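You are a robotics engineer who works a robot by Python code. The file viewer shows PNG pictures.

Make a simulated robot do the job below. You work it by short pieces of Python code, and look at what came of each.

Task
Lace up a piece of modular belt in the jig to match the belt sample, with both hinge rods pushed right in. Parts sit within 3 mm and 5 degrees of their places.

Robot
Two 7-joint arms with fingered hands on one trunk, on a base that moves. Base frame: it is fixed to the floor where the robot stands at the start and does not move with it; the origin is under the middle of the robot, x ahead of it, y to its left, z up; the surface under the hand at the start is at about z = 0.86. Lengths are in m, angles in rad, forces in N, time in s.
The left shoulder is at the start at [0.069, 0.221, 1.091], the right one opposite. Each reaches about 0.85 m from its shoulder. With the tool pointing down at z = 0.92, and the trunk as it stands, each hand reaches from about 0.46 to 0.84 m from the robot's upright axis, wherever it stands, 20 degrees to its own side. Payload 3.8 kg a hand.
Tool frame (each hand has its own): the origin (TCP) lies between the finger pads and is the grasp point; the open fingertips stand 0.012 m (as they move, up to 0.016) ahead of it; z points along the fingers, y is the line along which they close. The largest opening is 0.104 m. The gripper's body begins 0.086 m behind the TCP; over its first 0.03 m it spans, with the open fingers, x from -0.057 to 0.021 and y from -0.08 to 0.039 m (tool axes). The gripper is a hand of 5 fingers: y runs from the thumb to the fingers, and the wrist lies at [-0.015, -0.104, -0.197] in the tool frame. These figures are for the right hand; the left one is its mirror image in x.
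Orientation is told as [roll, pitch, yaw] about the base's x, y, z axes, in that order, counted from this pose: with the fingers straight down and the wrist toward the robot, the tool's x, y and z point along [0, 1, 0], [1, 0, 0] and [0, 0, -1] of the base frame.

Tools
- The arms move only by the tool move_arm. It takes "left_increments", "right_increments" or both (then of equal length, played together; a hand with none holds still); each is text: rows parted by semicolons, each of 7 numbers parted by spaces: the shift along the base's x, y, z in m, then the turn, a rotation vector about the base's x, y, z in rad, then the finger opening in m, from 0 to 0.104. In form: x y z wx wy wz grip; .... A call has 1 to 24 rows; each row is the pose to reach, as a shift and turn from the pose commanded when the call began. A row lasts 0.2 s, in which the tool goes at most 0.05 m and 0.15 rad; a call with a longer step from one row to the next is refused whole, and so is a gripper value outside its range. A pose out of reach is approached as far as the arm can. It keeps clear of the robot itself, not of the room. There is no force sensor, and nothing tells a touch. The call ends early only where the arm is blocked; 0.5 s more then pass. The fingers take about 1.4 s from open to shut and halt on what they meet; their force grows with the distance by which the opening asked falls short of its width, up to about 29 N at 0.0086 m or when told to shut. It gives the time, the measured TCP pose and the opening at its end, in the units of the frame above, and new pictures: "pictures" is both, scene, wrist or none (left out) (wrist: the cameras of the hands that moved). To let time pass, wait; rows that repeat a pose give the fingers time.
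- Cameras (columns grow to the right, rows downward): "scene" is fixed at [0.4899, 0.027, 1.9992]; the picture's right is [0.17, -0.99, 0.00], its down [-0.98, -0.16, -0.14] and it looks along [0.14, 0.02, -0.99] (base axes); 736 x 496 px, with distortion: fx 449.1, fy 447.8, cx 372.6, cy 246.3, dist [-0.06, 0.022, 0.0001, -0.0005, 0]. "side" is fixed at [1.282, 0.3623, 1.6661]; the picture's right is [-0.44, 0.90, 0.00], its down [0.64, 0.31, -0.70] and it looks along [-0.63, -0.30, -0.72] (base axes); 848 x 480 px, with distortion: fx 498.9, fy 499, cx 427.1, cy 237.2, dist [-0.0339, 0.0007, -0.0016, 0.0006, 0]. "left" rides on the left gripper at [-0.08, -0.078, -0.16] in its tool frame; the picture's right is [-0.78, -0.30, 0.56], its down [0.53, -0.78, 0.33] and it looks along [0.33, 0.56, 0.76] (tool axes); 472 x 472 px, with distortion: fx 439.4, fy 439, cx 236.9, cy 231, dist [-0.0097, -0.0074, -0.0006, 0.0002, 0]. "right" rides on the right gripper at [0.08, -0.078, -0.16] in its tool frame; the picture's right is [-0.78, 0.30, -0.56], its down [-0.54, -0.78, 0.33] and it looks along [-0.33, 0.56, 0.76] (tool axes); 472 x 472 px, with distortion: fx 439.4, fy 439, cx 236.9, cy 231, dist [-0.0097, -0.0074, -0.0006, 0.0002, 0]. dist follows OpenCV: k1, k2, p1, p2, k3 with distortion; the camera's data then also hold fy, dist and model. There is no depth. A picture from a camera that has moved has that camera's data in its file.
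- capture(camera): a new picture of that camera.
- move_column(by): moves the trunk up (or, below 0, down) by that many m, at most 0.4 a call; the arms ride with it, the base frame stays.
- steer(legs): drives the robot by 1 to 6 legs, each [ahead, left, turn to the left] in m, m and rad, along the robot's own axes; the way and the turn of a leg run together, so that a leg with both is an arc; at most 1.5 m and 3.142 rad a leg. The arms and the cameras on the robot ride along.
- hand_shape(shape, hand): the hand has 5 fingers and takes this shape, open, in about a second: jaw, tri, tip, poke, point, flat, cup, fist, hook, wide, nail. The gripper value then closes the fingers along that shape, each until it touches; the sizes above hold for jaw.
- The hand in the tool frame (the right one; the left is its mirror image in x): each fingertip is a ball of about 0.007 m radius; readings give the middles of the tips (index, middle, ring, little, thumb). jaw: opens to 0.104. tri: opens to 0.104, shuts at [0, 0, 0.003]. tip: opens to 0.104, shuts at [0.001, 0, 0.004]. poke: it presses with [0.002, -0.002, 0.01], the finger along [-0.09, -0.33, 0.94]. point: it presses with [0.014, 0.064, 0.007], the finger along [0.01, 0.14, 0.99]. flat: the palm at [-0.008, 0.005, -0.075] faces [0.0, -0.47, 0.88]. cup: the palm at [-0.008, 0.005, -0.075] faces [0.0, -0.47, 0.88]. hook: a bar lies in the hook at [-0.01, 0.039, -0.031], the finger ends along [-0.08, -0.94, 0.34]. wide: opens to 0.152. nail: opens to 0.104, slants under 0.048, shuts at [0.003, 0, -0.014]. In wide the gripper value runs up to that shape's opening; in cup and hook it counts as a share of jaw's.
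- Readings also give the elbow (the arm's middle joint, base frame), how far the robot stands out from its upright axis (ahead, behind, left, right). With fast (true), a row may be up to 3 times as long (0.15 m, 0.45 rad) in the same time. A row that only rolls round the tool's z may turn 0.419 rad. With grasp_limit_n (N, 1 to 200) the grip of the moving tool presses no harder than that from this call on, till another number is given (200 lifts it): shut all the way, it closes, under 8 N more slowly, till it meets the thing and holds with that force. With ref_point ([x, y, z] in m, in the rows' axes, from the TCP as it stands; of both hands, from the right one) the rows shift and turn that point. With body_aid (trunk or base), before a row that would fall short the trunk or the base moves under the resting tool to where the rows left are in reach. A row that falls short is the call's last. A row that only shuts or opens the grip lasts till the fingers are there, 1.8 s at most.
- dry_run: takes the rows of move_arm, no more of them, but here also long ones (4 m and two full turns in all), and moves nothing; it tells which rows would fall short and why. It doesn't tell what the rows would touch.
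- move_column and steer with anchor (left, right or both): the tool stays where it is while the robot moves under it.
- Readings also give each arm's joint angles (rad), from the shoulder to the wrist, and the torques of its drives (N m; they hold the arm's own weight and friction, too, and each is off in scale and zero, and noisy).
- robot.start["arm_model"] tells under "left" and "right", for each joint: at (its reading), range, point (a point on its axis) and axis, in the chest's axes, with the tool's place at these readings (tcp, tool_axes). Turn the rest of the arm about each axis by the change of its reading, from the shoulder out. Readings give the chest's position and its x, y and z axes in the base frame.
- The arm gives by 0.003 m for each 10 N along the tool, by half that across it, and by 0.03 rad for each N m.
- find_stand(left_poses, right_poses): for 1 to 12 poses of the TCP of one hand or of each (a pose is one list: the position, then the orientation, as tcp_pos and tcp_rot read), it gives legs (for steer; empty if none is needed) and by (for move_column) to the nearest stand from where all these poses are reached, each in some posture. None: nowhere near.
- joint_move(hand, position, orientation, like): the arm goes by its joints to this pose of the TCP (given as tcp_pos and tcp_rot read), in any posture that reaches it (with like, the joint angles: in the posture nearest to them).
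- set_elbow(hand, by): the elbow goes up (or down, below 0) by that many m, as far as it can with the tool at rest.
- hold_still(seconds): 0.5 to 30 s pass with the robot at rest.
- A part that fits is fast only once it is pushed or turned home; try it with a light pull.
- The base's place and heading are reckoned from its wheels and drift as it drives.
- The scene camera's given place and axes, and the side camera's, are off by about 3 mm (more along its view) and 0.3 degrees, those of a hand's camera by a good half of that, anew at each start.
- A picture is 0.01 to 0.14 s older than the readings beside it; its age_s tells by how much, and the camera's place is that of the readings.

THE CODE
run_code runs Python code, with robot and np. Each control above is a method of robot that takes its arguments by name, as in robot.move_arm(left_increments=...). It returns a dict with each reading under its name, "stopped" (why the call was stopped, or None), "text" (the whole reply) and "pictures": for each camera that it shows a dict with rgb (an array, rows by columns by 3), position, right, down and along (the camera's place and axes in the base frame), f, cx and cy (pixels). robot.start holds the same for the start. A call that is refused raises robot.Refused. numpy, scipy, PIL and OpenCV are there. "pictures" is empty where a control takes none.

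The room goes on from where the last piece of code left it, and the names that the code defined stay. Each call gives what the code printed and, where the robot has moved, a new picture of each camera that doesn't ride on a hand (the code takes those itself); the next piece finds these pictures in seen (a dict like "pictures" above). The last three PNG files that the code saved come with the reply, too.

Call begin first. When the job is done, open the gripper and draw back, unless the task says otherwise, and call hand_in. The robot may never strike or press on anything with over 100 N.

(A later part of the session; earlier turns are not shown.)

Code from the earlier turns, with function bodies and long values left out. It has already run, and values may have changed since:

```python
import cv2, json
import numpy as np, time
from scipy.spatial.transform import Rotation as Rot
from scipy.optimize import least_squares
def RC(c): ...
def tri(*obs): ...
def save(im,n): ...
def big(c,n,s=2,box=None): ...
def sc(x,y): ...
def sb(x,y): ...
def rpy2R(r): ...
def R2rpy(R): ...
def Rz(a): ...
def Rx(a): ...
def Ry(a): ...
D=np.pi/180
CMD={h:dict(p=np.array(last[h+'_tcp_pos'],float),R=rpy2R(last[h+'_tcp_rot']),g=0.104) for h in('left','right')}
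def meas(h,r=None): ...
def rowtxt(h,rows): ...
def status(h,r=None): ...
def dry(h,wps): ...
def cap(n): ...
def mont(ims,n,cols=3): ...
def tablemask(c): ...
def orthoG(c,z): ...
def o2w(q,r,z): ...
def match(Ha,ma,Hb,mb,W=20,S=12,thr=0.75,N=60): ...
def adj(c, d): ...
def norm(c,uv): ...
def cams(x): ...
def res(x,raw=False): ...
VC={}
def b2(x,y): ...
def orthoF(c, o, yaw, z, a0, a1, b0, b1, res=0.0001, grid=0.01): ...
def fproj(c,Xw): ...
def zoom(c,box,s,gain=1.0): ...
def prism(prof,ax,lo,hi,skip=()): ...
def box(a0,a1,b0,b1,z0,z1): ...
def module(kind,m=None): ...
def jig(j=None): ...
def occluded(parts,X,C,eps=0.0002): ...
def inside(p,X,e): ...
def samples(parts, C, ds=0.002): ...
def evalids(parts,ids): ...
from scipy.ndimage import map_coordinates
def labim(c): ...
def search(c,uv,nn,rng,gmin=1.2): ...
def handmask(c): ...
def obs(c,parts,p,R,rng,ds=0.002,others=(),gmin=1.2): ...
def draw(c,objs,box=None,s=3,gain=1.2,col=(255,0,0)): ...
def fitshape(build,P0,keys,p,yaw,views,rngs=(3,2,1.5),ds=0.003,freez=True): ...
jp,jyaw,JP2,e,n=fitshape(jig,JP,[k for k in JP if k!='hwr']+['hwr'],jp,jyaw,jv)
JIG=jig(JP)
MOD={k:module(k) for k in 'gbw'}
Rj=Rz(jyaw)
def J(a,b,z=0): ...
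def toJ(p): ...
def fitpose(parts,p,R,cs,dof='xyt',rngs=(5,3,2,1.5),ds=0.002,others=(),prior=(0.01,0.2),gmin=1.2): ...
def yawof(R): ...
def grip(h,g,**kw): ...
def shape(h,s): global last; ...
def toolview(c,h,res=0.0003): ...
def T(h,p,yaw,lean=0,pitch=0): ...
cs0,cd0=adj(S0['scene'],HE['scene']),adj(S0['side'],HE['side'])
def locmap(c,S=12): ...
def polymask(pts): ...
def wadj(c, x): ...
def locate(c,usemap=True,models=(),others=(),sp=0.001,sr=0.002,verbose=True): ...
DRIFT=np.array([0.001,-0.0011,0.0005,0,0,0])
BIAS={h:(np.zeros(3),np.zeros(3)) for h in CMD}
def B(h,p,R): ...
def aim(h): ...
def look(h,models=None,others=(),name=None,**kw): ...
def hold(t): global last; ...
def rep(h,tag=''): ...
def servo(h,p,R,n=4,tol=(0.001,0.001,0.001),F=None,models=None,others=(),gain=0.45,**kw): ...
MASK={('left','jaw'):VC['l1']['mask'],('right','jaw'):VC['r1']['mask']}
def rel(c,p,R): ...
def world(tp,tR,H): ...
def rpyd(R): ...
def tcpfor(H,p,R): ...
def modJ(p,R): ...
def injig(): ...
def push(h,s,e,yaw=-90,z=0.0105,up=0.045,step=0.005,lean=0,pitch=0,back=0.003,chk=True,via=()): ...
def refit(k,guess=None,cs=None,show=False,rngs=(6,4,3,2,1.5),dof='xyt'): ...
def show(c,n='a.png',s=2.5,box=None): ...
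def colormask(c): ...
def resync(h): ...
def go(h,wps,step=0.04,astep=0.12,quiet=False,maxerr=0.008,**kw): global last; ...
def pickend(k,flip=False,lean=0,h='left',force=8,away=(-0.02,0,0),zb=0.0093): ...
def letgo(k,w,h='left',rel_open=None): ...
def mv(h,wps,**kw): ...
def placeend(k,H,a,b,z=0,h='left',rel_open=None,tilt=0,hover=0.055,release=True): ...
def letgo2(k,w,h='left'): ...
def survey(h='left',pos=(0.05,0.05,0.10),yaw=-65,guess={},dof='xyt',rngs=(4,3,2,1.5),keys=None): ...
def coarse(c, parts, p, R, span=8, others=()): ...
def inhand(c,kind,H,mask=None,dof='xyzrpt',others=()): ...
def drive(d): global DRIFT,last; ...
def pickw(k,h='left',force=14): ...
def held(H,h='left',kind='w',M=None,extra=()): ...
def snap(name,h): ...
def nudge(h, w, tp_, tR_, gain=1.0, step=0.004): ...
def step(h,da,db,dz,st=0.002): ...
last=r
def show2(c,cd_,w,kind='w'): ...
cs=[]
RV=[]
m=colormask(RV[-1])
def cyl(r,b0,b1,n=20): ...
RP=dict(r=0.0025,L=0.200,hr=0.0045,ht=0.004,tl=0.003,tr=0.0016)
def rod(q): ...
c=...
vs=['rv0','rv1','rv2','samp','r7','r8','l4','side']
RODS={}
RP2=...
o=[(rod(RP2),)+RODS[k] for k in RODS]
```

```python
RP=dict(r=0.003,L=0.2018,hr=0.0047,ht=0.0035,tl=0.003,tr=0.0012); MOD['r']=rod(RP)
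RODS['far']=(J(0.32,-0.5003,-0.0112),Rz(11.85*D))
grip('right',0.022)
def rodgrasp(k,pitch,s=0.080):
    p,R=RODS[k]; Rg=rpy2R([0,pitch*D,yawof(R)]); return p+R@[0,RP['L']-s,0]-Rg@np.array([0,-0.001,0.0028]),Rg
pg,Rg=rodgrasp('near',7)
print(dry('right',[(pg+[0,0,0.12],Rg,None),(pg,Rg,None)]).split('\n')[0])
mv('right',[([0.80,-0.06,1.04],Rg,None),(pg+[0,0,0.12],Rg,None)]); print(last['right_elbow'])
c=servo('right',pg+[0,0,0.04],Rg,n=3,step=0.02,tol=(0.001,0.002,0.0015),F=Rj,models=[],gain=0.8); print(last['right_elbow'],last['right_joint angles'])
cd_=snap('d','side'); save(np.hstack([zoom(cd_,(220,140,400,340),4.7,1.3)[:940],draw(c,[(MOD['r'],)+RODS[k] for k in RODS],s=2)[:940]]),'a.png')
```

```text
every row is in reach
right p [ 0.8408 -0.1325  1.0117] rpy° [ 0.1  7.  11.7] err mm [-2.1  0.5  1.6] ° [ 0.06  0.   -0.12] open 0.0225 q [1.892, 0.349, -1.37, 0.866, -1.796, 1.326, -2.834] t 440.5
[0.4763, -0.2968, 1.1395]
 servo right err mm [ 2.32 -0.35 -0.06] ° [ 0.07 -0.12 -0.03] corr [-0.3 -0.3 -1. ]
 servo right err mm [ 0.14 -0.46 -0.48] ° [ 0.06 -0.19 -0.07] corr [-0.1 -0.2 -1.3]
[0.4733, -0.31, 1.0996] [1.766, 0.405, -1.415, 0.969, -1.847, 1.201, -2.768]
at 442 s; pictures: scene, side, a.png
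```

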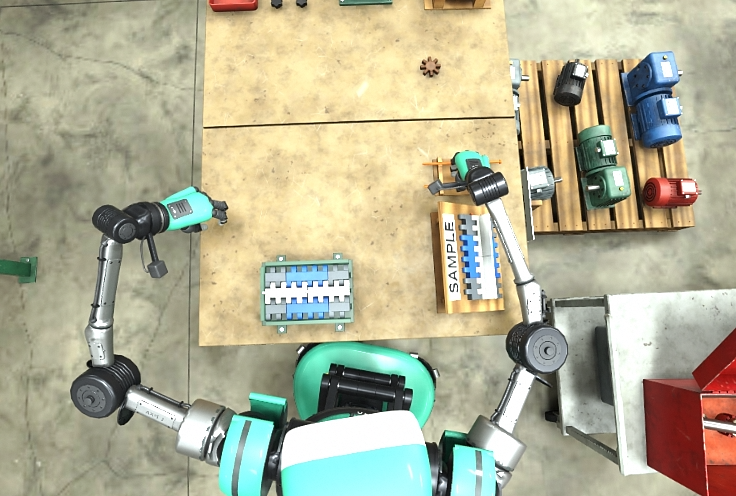

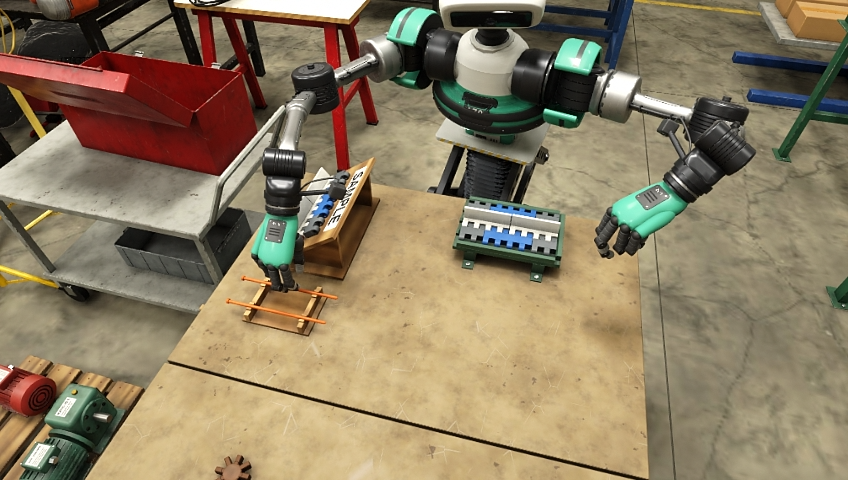

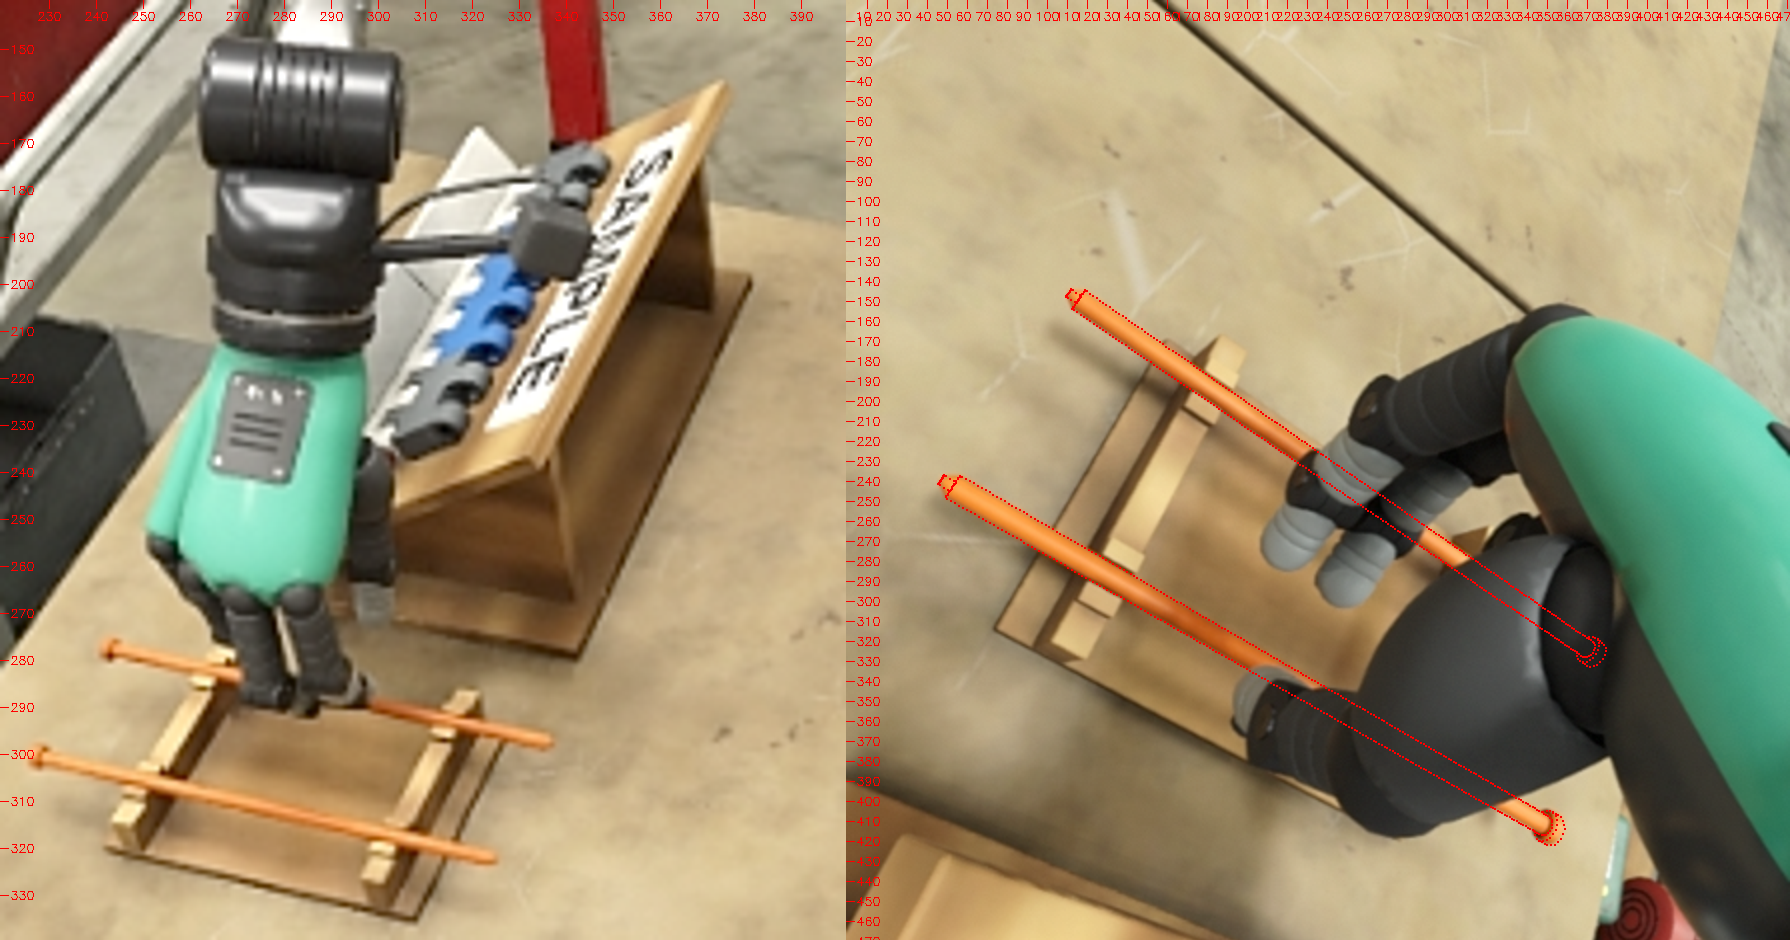

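```python
c=servo('right',pg,Rg,n=3,step=0.008,tol=(0.0008,0.002,0.0007),F=Rj,models=[(MOD['r'],)+RODS['far']],gain=0.8)
r=go('right',[(None,None,0.012),(None,None,0.0),(None,None,0.0)],grasp_limit_n=12); print(r['right_fingertips'])
def rodfit(p,R,cs,rngs=(5,3,2,1.5),others=()):
    # fit about the grasp point region; roll about the axis is irrelevant
    p,R,e=fitpose(MOD['r'],p,R,cs,dof='xyzrt',rngs=rngs,ds=0.0015,prior=(0.005,0.05),others=others); return p,R,e
def rodJ(p,R):
    t=toJ(p+R@[0,RP['L'],0])*1000; hd=toJ(p)*1000; d=Rj.T@R[:,1]
    return 'tip %s head %s yaw %.2f rise %.2f'%(np.round(t,1),np.round(hd,1),np.arctan2(-d[0],d[1])/D,np.arcsin(d[2])/D)
c=look('right',models=[(MOD['r'],)+RODS['far']]); c['mask']=MASK['right','tri']; cd_=snap('d','side')
p,R,e=rodfit(*RODS['near'],[c,cd_]); print(rodJ(p,R),e); H=rel(c,p,R); big(c,'b.png')
mv('right',[(pg+[0,0,0.016],None,None,0.004),(pg+[0,0,0.05],None,None,0.012)])
c=look('right',models=[(MOD['r'],)+RODS['far']]); c['mask']=MASK['right','tri']; cd_=snap('d','side')
p,R,e=rodfit(*world(c['tp'],c['tR'],H),[c,cd_]); print(rodJ(p,R),e); H=rel(c,p,R)
print('axis at TCP',H[0]+H[1][:,1]*(-H[0][0]/H[1][0,1]))
save(np.hstack([draw(cd_,[(MOD['r'],p,R)],(220,200,360,340),6.7)[:930],draw(c,[(MOD['r'],p,R)],s=2)[:930]]),'a.png')
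```

```text
servo right err mm [ 0.06 -0.26  0.91] ° [-0.02 -0.1  -0.1 ] corr [ 1.  -0.4 -0. ]
 servo right err mm [-0.26 -0.24 -0.24] ° [ 0.09 -0.17 -0.06] corr [ 1.8 -0.2  0.3]
right p [ 0.8424 -0.1328  0.8904] rpy° [ 0.1  6.9 11.8] err mm [1.5 0.2 1. ] ° [ 0.16 -0.27 -0.16] open 0.0092 q [1.705, 0.412, -1.436, 0.981, -1.871, 1.134, -2.752] t 446.2
[[0.008, 0.0083, 0.0029], [-0.008, 0.0079, 0.0033], [-0.0254, -0.0066, -0.0643], [-0.0373, -0.0069, -0.0708], [0.0007, -0.0083, 0.0014]]
tip [ 260.4 -298.5  -10.9] head [ 260.7 -500.3  -10.5] yaw 0.06 rise -0.10 (0.29, 443, 0.74)
right p [ 0.8397 -0.134   0.9394] rpy° [ 0.1  7.4 11.8] err mm [-1.2 -1.   0. ] ° [ 0.1   0.24 -0.17] open 0.006 q [1.782, 0.401, -1.41, 0.962, -1.834, 1.223, -2.779] t 448.2
tip [ 261.7 -299.3   32.8] head [ 255.  -500.7   44.9] yaw -1.92 rise -3.42 (0.4, 355, 0.62)
axis at TCP [ 0.     -0.0002  0.0028]
at 448 s; pictures: scene, side, b.png, a.png
```

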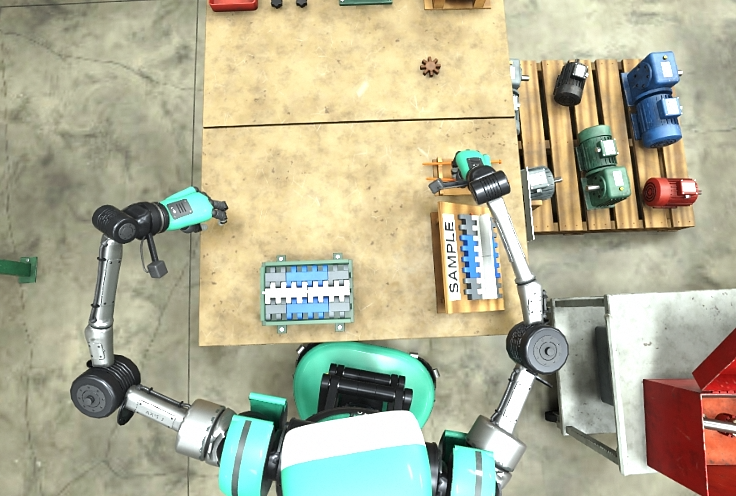

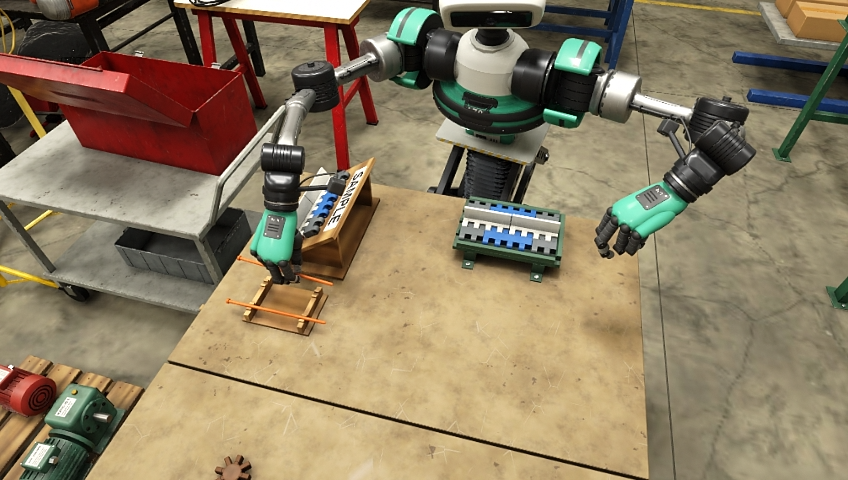

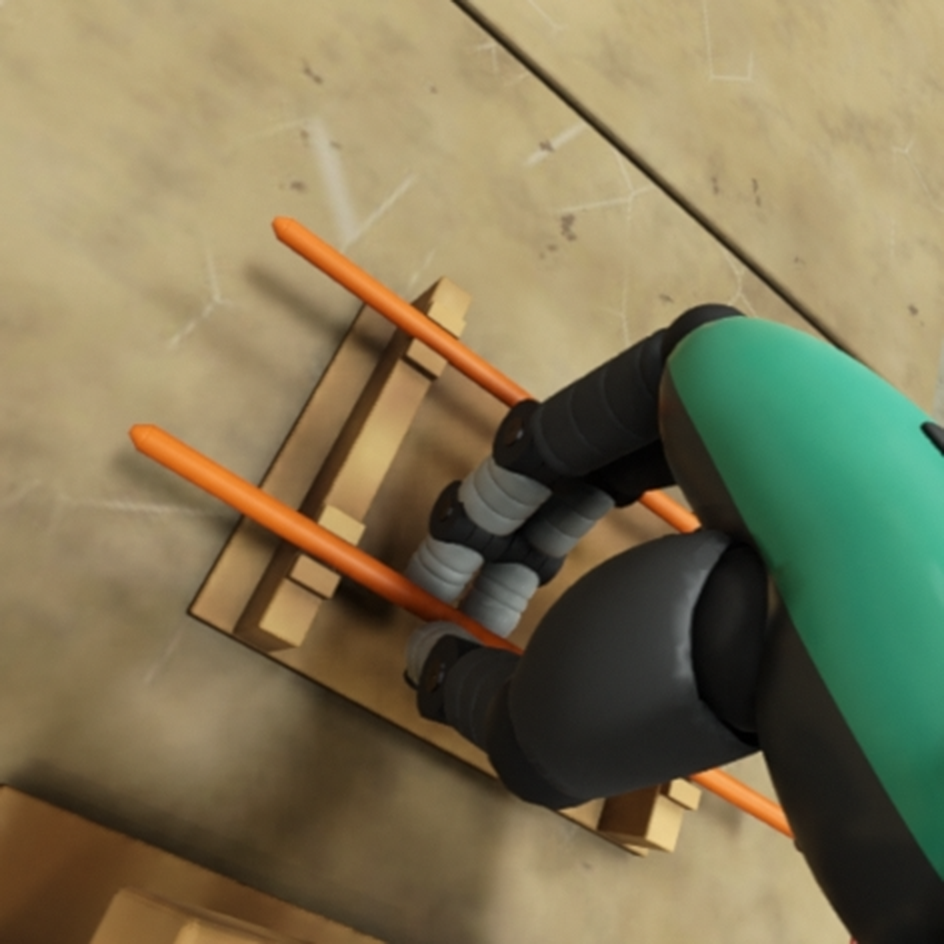

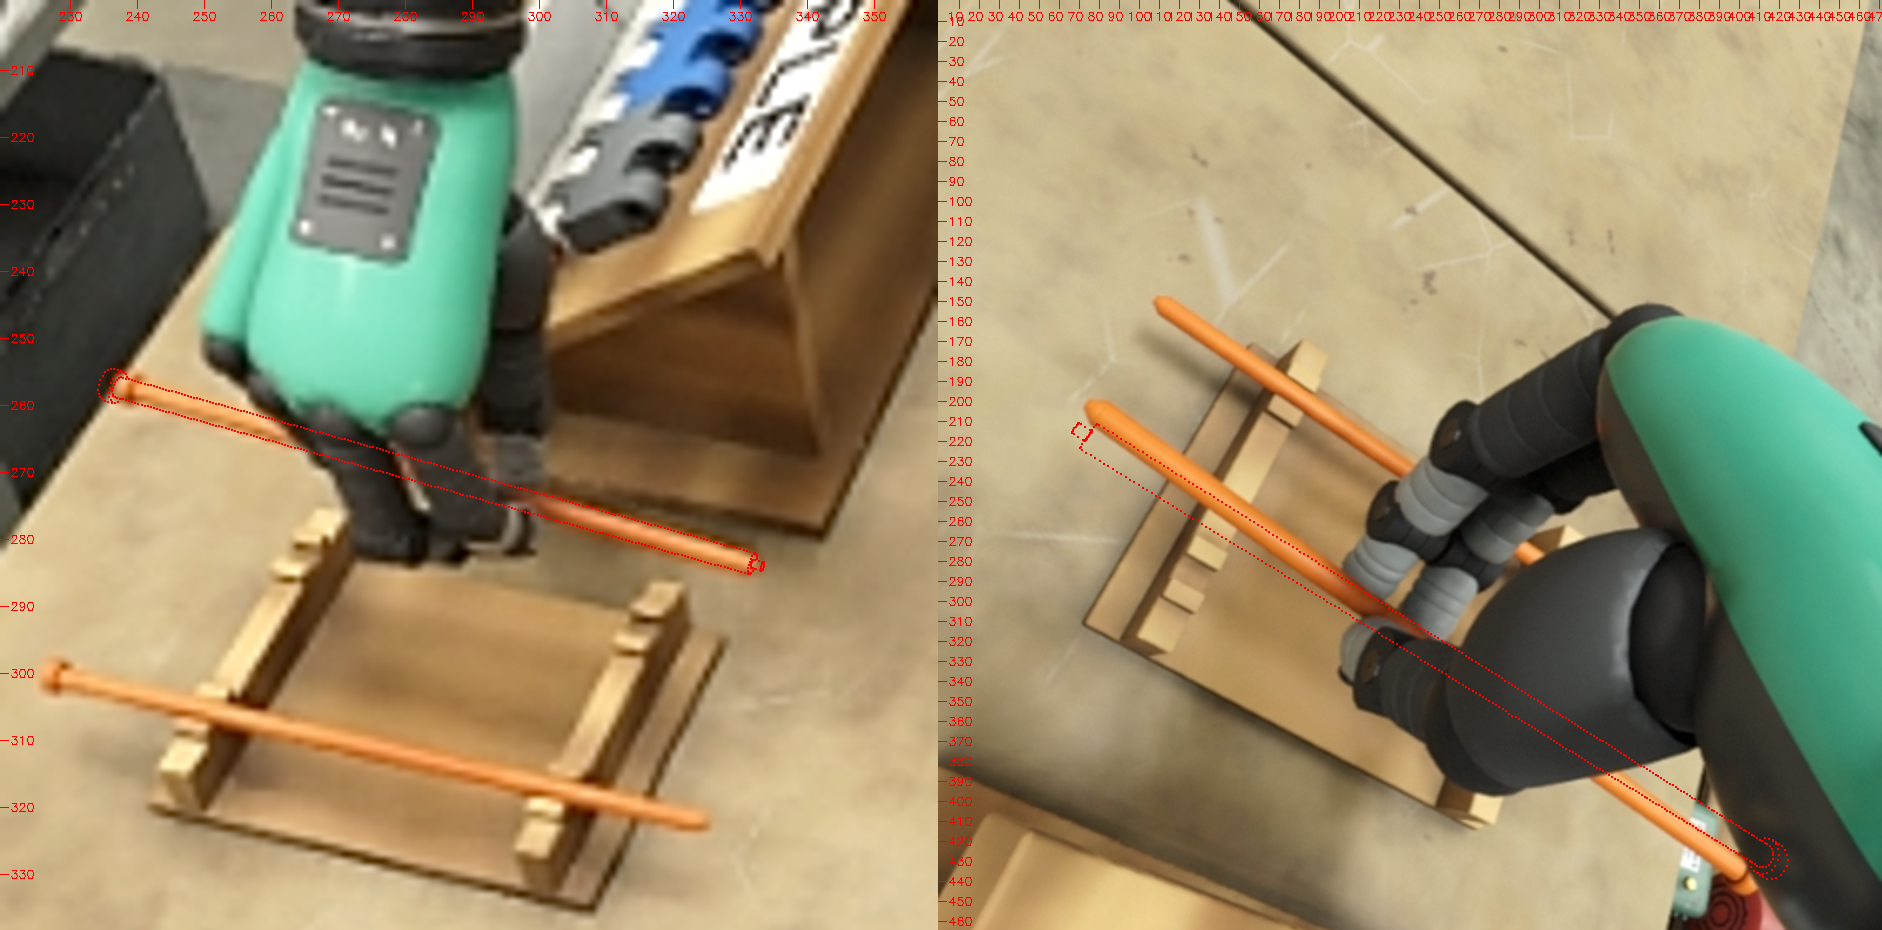

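```python
def orange(c):
    if '_or' not in c:
        f=c['rgb'].astype(np.float32); r,g,b=f[...,0],f[...,1],f[...,2]
        c['_or']=cv2.GaussianBlur(((r-g)/(r+g+b+30)+0.5*(g-b)/(r+g+b+30)).astype(np.float32),(0,0),0.5)
    return c['_or']
def rodobs(c,p,R,rng,s0=0.004,s1=0.196,others=()):
    O=orange(c); s=np.arange(s0,s1,0.002); X=p+s[:,None]*R[:,1]; uv=fproj(c,X); t=fproj(c,X+R[:,1]*1e-4)-uv; t/=np.linalg.norm(t,axis=1)[:,None]; nn=np.c_[-t[:,1],t[:,0]]
    wid=0.006*c['f']/np.linalg.norm(X-c['position'],axis=1); Hh,Ww=O.shape; out=[]
    ok=(uv[:,0]>6)&(uv[:,0]<Ww-7)&(uv[:,1]>6)&(uv[:,1]<Hh-7)
    for op,pp_,RR in others: ok&=~occluded(op,(X-pp_)@RR,RR.T@(c['position']-pp_))
    for i in np.where(ok)[0]:
        o=np.arange(-rng*wid[i]/6-wid[i]-2,rng*wid[i]/6+wid[i]+2,0.2); q=uv[i]+o[:,None]*nn[i]; v=map_coordinates(O,[q[:,1],q[:,0]],order=1,mode='nearest')
        cen=np.abs(o)<rng*wid[i]/6+0.3*wid[i]; k=np.where(cen)[0][np.argmax(v[cen])]; pk=v[k]
        if pk<0.21: continue
        e=[]
        for sg in(-1,1):
            seg=v[k::sg][:int((wid[i]*1.3+2)/0.2)]; bg=seg.min(); 
            if pk-bg<0.07: break
            j=np.argmax(seg<(min(pk,0.33)+bg)/2); e.append(o[k]+sg*0.2*j)
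        if len(e)<2: continue
        if not 0.8*wid[i]-0.5<e[1]-e[0]<1.25*wid[i]+1.0: continue
        out.append((s[i],)+tuple(uv[i]+nn[i]*(e[0]+e[1])/2)+tuple(nn[i]))
    return np.array(out).reshape(-1,5)
def rodend(c,p,R,which):
    O=orange(c); s=(RP['L']+np.arange(-0.012,0.012,0.0001)) if which=='tip' else (-RP['ht']-np.arange(-0.012,0.012,0.0001))
    uv=fproj(c,p+s[:,None]*R[:,1]); Hh,Ww=O.shape
    if not((uv>0).all() and (uv[:,0]<Ww-1).all() and (uv[:,1]<Hh-1).all()): return None
    v=map_coordinates(O,[uv[:,1],uv[:,0]],order=1)
    if v[:20].mean()<0.2: return None
    thr=(min(v[:40].mean(),0.33)+np.median(v[-30:]))/2; j=np.argmax(v<thr)
    return (s[j]-RP['L']) if which=='tip' else (s[j]+RP['ht'])
def rodfit(p,R,cs,rngs=(8,4,2),tipcam=None,others=(),s1=0.196):
    for rng in rngs:
        Ob=[(c,rodobs(c,p,R,rng,s1=s1,others=others)) for c in cs]; Ob=[(c,o) for c,o in Ob if len(o)]
        def pose(x):
            A=p+R@[x[0],0,x[1]]; Bp=p+R@[x[2],RP['L'],x[3]]; d=(Bp-A)/np.linalg.norm(Bp-A); v=np.cross(R[:,1],d); return A,Rot.from_rotvec(v).as_matrix()@R
        def f(x):
            A,R2=pose(x); return np.concatenate([((fproj(c,A+o[:,:1]*R2[:,1])-o[:,1:3])*o[:,3:5]).sum(1) for c,o in Ob]+[x/0.02])
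        s=least_squares(f,np.zeros(4),loss='cauchy',f_scale=0.4,x_scale=0.001); p,R=pose(s.x)
    d=rodend(tipcam,p,R,'tip') if tipcam is not None else None
    if d is not None: p=p+R[:,1]*d
    return p,R,([len(o) for c,o in Ob],round(float(np.median(np.abs(s.fun))),2),None if d is None else round(d*1000,1))
p,R,e=rodfit(*RODS['far'],[c,cd_,snap('s','scene')],tipcam=c,rngs=(3,2)); print('far check',rodJ(p,R),e)
p,R,e=rodfit(*world(c['tp'],c['tR'],H),[c,cd_],tipcam=c); print(rodJ(p,R),e); H=rel(c,p,R)
print('axis at TCP',H[0]+H[1][:,1]*(-H[0][0]/H[1][0,1]),'dir',H[1][:,1])
save(np.hstack([draw(cd_,[(MOD['r'],p,R)],(220,200,360,340),6.7)[:930],draw(c,[(MOD['r'],p,R)],s=2)[:930]]),'a.png')
```

```text
far check tip [ 320.6 -298.3  -12.8] head [ 320.7 -500.1  -11.8] yaw 0.02 rise -0.29 ([41, 93, 18], 0.29, np.float64(0.2))
tip [ 266.7 -298.4   34.7] head [ 250.1 -499.5   38.2] yaw -4.71 rise -0.99 ([53, 54], 0.08, np.float64(1.4))
axis at TCP [0.     0.001  0.0041] dir [0.9965 0.0835 0.0078]
at 448 s; pictures: a.png
```

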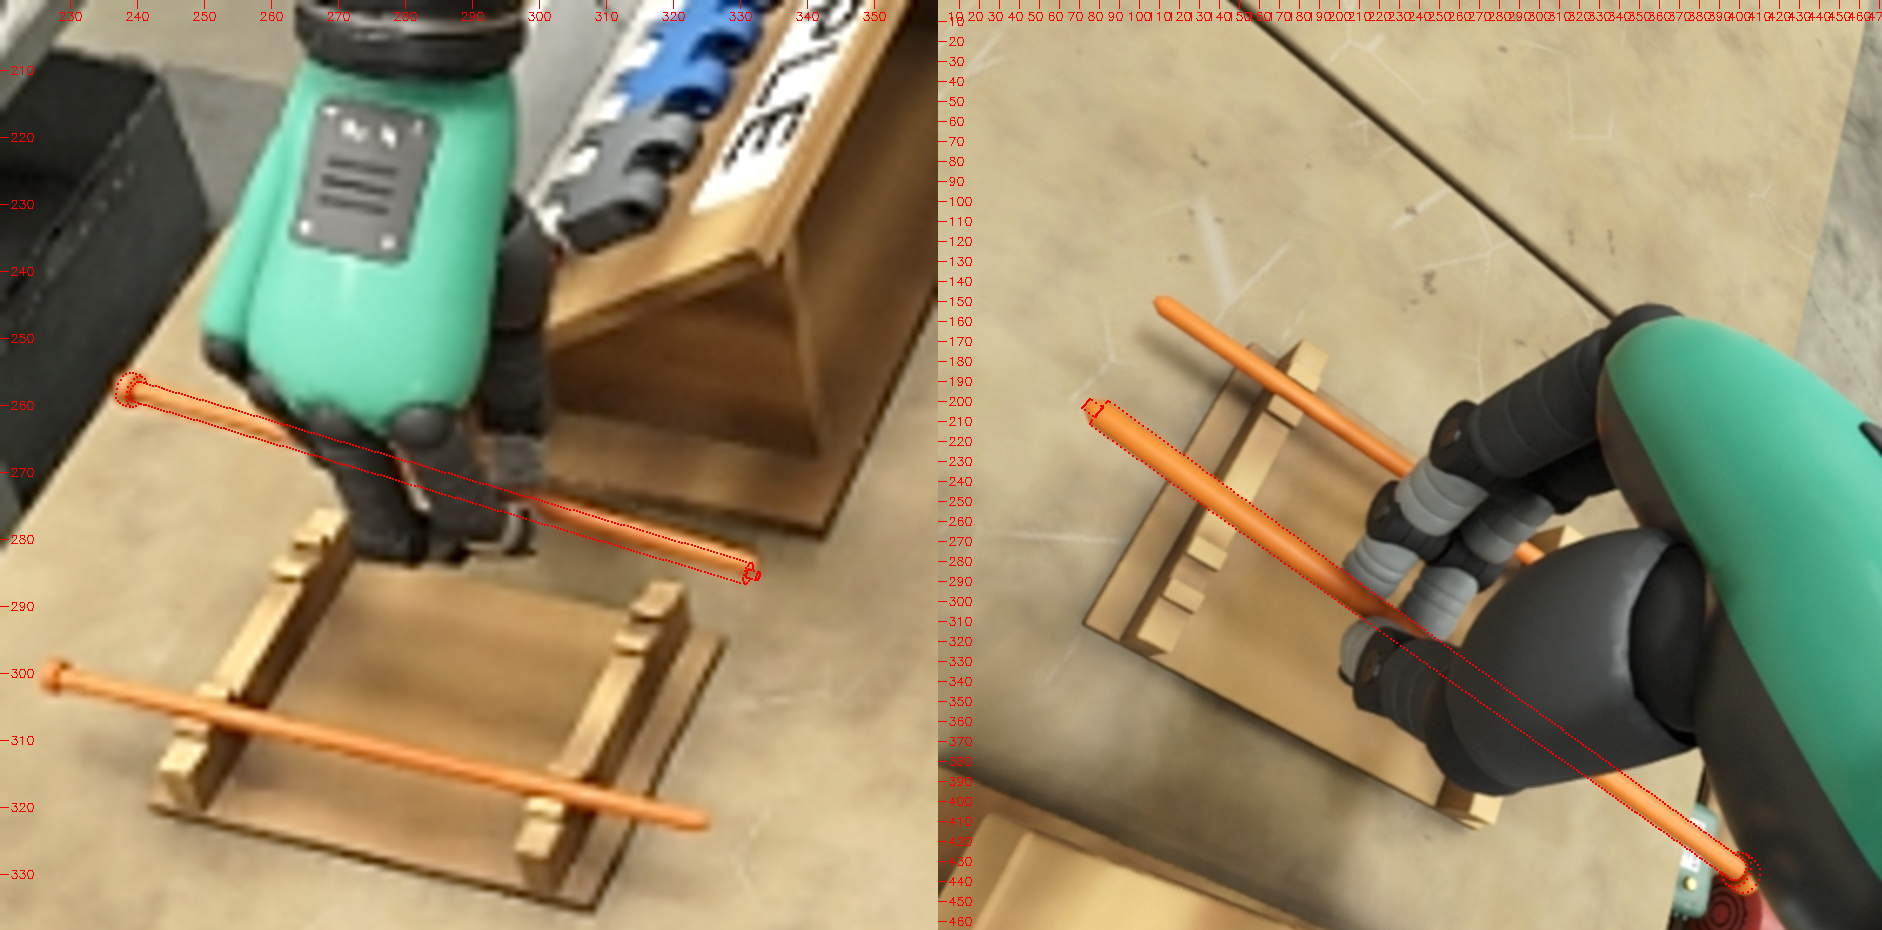

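```python
def rodheld(H,show_=False,extra=()):
    oth=[(JIG,jp,Rj)]+injig()
    c=look('right',models=[(JIG,jp,Rj)],others=injig()+[(MOD['r'],)+world(*aim('right'),H)]); c['mask']=MASK['right','tri']; cd_=snap('d','side'); cs_=snap('s','scene')
    p,R,e=rodfit(*world(c['tp'],c['tR'],H),[c,cd_]+list(extra),tipcam=c,others=oth)
    p2,R2,e2=fitpose(MOD['r'],p,R,[c,cd_,cs_]+list(extra),dof='xyzrt',rngs=(1.5,1.5,1.2),ds=0.0015,prior=(0.002,0.02),others=oth)
    p2=p2+R2[:,1]*((p-p2)@R2[:,1])
    print('col ',rodJ(p,R),e); print('edge',rodJ(p2,R2),e2,'corr',np.round(c['corr'][:3]*1000,1))
    if show_:
        o=oth+[(MOD['r'],p2,R2)]
        save(np.hstack([draw(cd_,o,(350,150,520,290),5.5)[:770],draw(c,o,(0,100,330,400),s=2.6)[:770]]),'a.png')
    return c,rel(c,p2,R2),(p2,R2)
def rodtarget(H,a,tipb,z,pitch=0):
    # hand pose that lays the rod along b with the tip at (a,tipb,z)
    R0h=Rj@rpy2R([0,pitch*D,0]); d=R0h@H[1][:,1]; v=np.cross(d,Rj[:,1]); tR=Rot.from_rotvec(v).as_matrix()@R0h
    return J(a,tipb,z)-tR@(H[0]+H[1][:,1]*RP['L']),tR
tp,tR=rodtarget(H,0.0193,-0.095,0.07); print(R2rpy(tR)/D)
t1,_=rodtarget(H,0.25,-0.095,0.07)
path=[(aim('right')[0]+[-0.0,0,0.02],None,None,0.02),(t1,rpy2R([0,0,12*D]),None),(tp,tR,None)]
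print(dry('right',path).split('\n')[0])
mv('right',path,step=0.03); print(last['right_elbow'])
c,H,w=rodheld(H,True)
```

```text
[ 0.4459 -0.0186 16.5865]
every row is in reach
right p [0.5625 0.0142 0.9707] rpy° [ 0.6  0.2 17. ] err mm [ 0.8 -1.4 -1.3] ° [0.14 0.06 0.27] open 0.0048 q [1.878, 0.585, -1.438, 2.183, -2.004, 1.496, -1.833] t 451.9
[0.4515, -0.3581, 1.1301]
col  tip [ 16.3 -96.9  69. ] head [  20.1 -298.6   67.8] yaw 1.06 rise 0.33 ([44, 77], 0.16, np.float64(-0.2))
edge tip [ 16.1 -96.8  68.4] head [  21.2 -298.6   70.5] yaw 1.44 rise -0.61 (0.28, 739, 0.82) corr [-0.1 -1.5 -0.4]
at 452 s; pictures: scene, side, a.png
```

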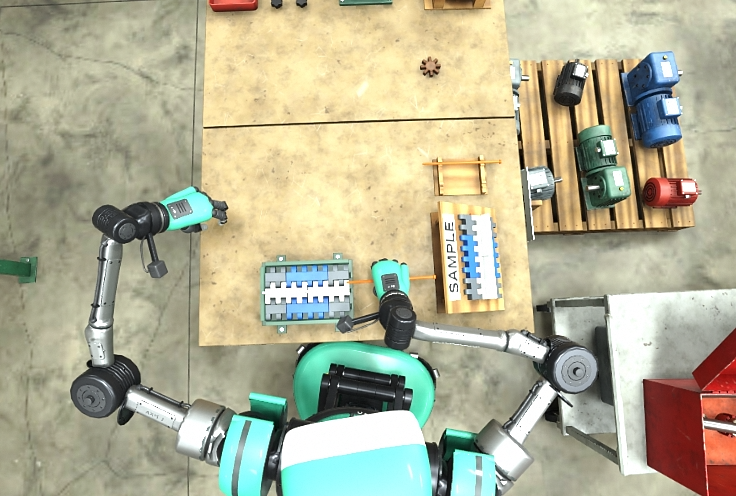

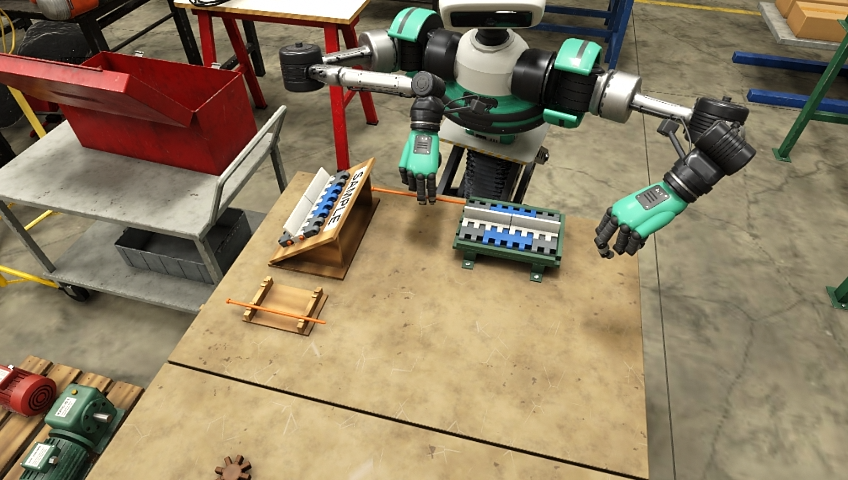

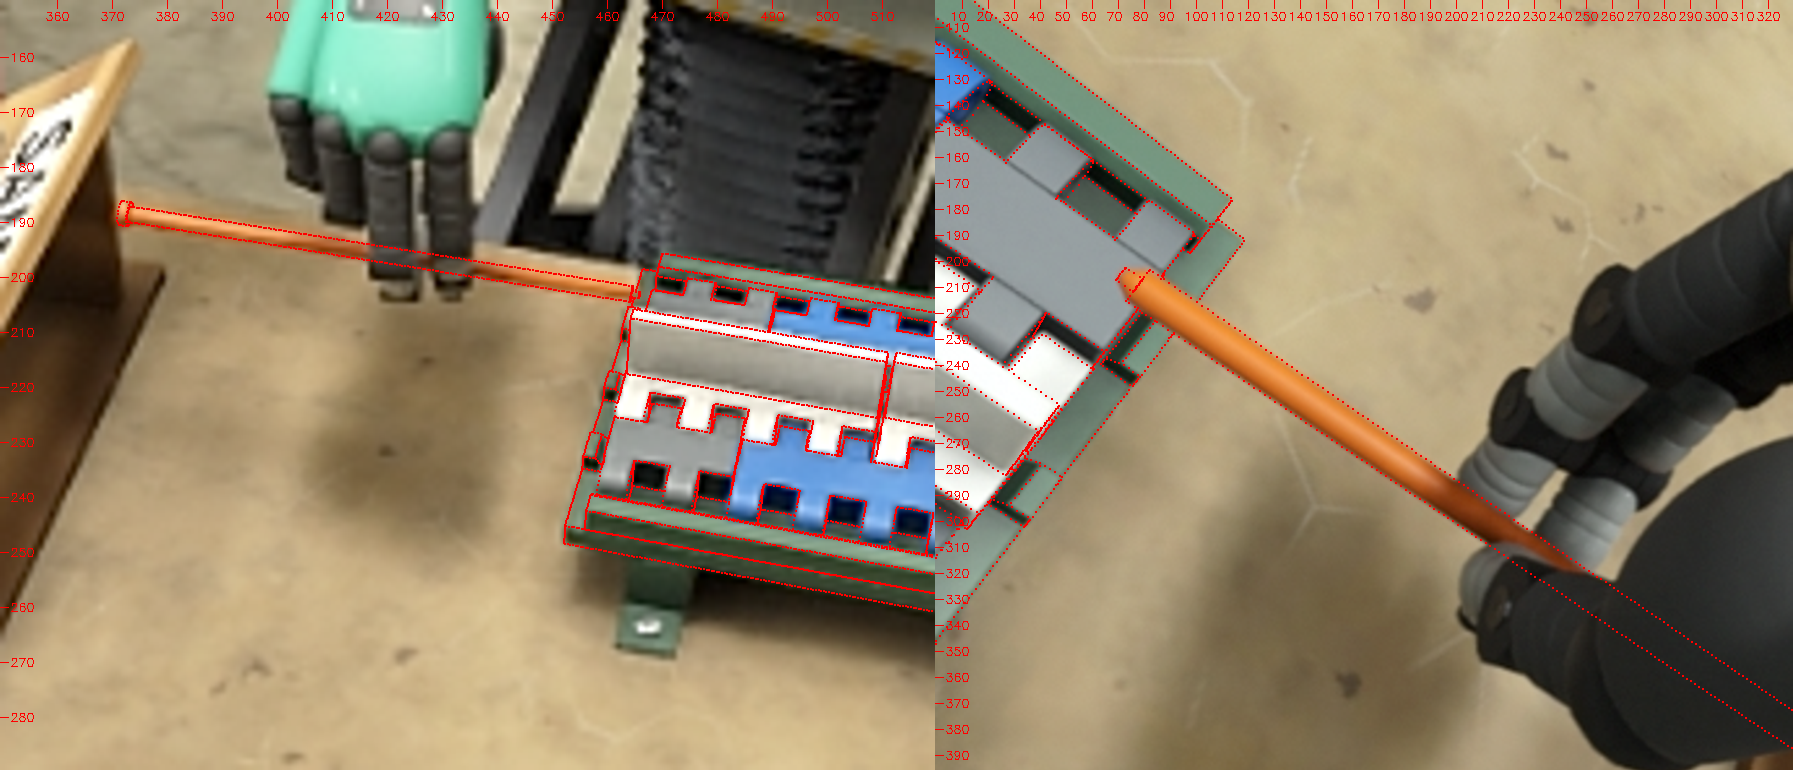

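```python
mv('left',[(J(0.06,0.08,0.12),Rj@rpy2R([0,0,-85*D]),None)]); print(last['left_elbow'])
def leftview():
    c=look('left',others=injig(),sp=0.002,sr=0.003); c['mask']=MASK['left','tri']; return c
def rodnudge(w,a,tipb,z,gain=1.0,step=0.004,rot=True):
    tip=w[0]+w[1][:,1]*RP['L']; dR=Rot.from_rotvec(gain*np.cross(w[1][:,1],Rj[:,1])*rot).as_matrix()
    tcp=VC['right']['tp']; e=toJ(J(a,tipb,z))-toJ(tip); e[[0,2]]*=gain if abs(e[2])<0.004 else 1
    new=tip+Rj@e+dR@(tcp-tip); c=CMD['right']
    return go('right',[(c['p']+new-tcp,dR@c['R'],None,step)],quiet=True)
rodnudge(w,0.0192,-0.104,0.030,step=0.01)
c,H,w=rodheld(H,extra=[leftview()])
rodnudge(w,0.0192,-0.109,0.018,step=0.005)
c,H,w=rodheld(H,extra=[leftview()])
rodnudge(w,0.0192,-0.108,0.0075,step=0.004)
cl=leftview(); c,H,w=rodheld(H,True,extra=[cl])
save(draw(cl,[(JIG,jp,Rj),(MOD['r'],)+w]+injig(),s=2.5),'b.png')
```

```text
left p [0.5513 0.2787 1.0194] rpy° [  0.1   0.3 -73.4] err mm [-0.8  4.1  0.9] ° [ 0.29  0.03 -0.2 ] open 0.0236 q [1.899, 1.478, -1.349, 1.962, 2.154, -1.408, -0.73] t 453.3
[0.2537, 0.5093, 1.1127]
col  tip [  21.  -103.9   32.6] head [  19.3 -305.6   27.7] yaw -0.49 rise 1.39 ([50, 72, 39], 0.13, np.float64(0.4))
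edge tip [  21.  -103.9   32.5] head [  19.1 -305.6   29.1] yaw -0.55 rise 0.98 (0.29, 932, 0.79) corr [-0.2 -0.3  1.3]
col  tip [  18.6 -109.    18.5] head [  17.9 -310.8   17.3] yaw -0.21 rise 0.36 ([43, 73, 34], 0.11, np.float64(-0.5))
edge tip [  18.4 -109.    18.7] head [  18.  -310.8   18.4] yaw -0.13 rise 0.09 (0.29, 923, 0.9) corr [ 1.2 -0.7 -0.8]
col  tip [  16.1 -108.5    6.8] head [  22.1 -310.2    4.8] yaw 1.71 rise 0.56 ([40, 75, 40], 0.11, np.float64(-0.5))
edge tip [  15.9 -108.5    7.1] head [  22.1 -310.2    5.4] yaw 1.77 rise 0.49 (0.28, 965, 0.83) corr [ 0.4  0.  -0.5]
at 457 s; pictures: scene, side, a.png, b.png
```

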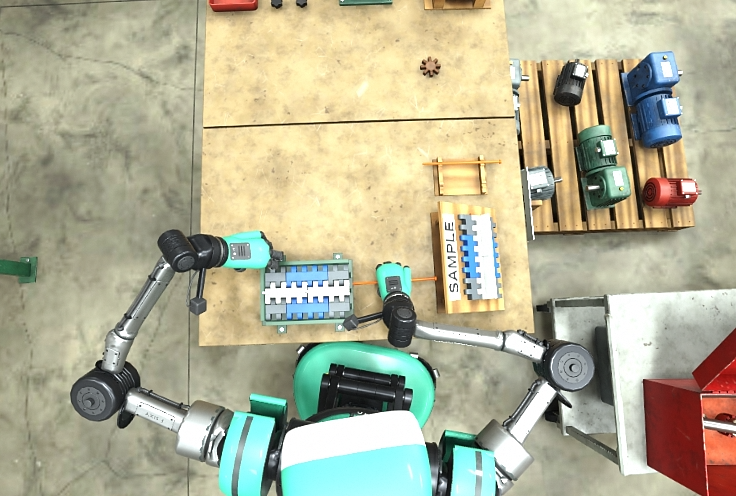

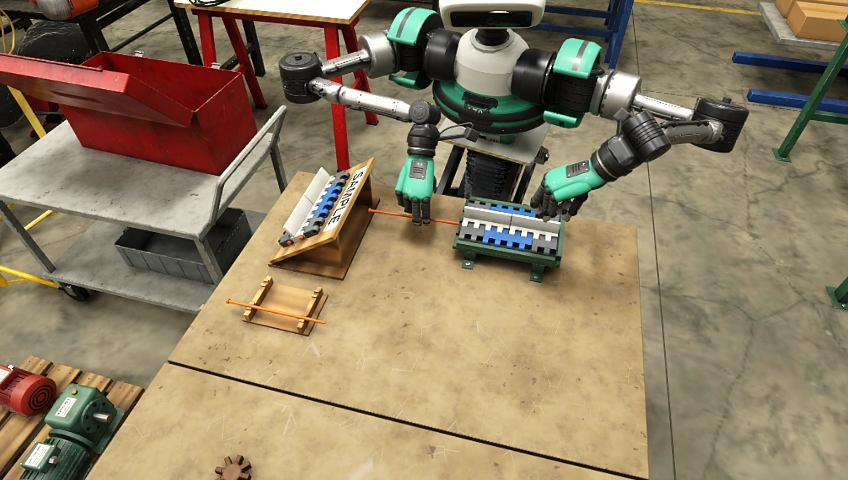

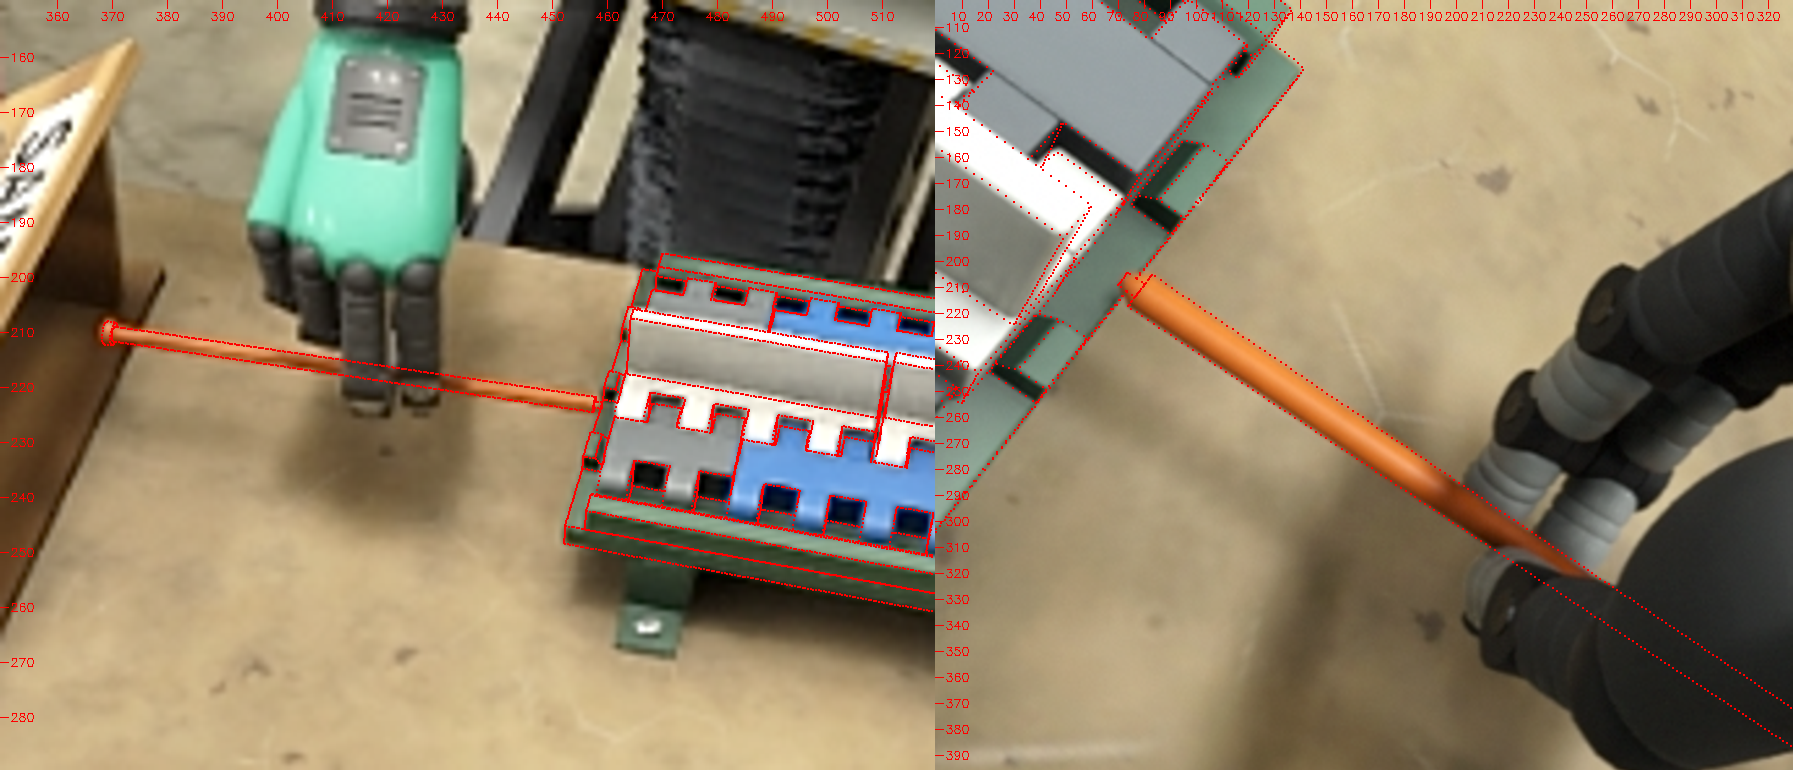

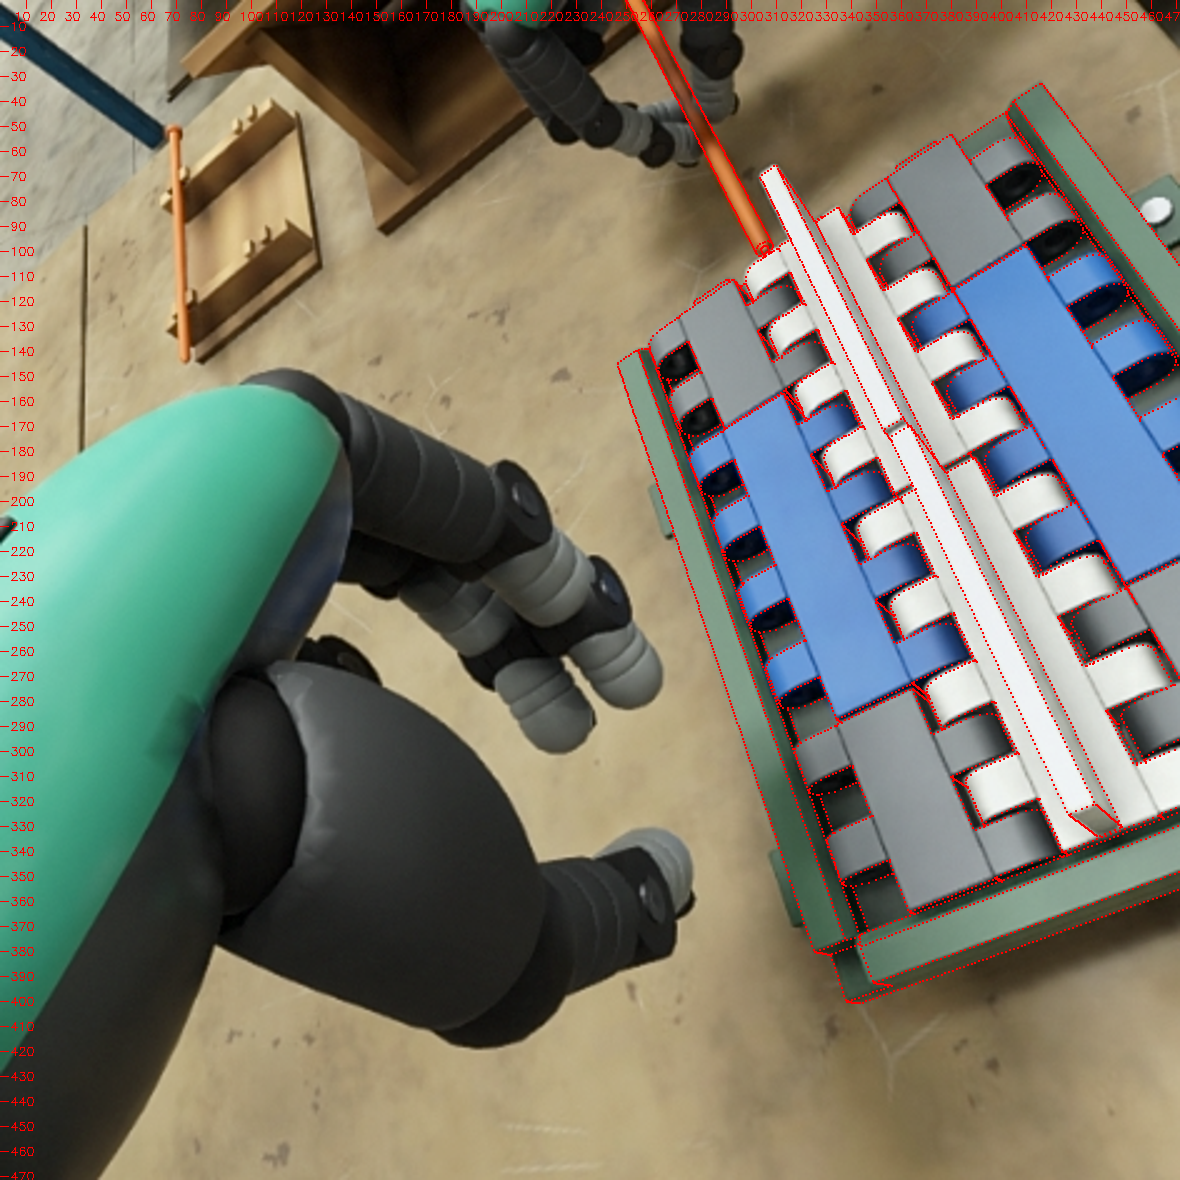

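```python
def hd(H): print('   inhand dir°',np.round(H[1][1:,1]/D,2),'axis',np.round((H[0]+H[1][:,1]*(-H[0][0]/H[1][0,1]))*1000,1),'tip x',round((H[0]+H[1][:,1]*RP['L'])[0]*1000,1),'hand rpy',np.round(R2rpy(VC['right']['tR'])/D,2),'cmd',np.round(R2rpy(CMD['right']['R'])/D,2))
hd(H)
rodnudge(w,0.0192,-0.106,0.007,gain=0.7); c,H,w=rodheld(H,extra=[leftview()]); hd(H)
rodnudge(w,0.0192,-0.105,0.007,gain=0.6); c,H,w=rodheld(H,True,extra=[leftview()]); hd(H)
```

```text
inhand dir° [ 2.38 -0.48] axis [0.  0.5 2.8] tip x 79.9 hand rpy [ 0.01  0.05 15.96] cmd [-0.03  0.18 15.93]
col  tip [  18.5 -106.1    8.9] head [  20.  -307.9    7.5] yaw 0.43 rise 0.37 ([43, 75, 40], 0.11, np.float64(-0.0))
edge tip [  18.4 -106.1    8.8] head [  20.  -307.9    8.7] yaw 0.45 rise 0.03 (0.29, 963, 0.87) corr [ 0.5 -0.8  0.6]
   inhand dir° [ 2.38 -0.5 ] axis [0.  0.4 2.7] tip x 79.9 hand rpy [-0.47  0.15 14.63] cmd [-0.38  0.2  14.69]
col  tip [  18.8 -105.6    7.3] head [  20.4 -307.4    6.3] yaw 0.45 rise 0.28 ([42, 78, 43], 0.1, np.float64(-0.0))
edge tip [  18.8 -105.6    7. ] head [  20.2 -307.4    7.6] yaw 0.38 rise -0.16 (0.3, 955, 0.81) corr [-0.5 -0.7 -0.3]
   inhand dir° [ 2.47 -0.32] axis [0.  0.2 2.2] tip x 79.9 hand rpy [-0.48  0.16 14.65] cmd [-0.39  0.21 14.42]
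at 458 s; pictures: scene, side, a.png
```

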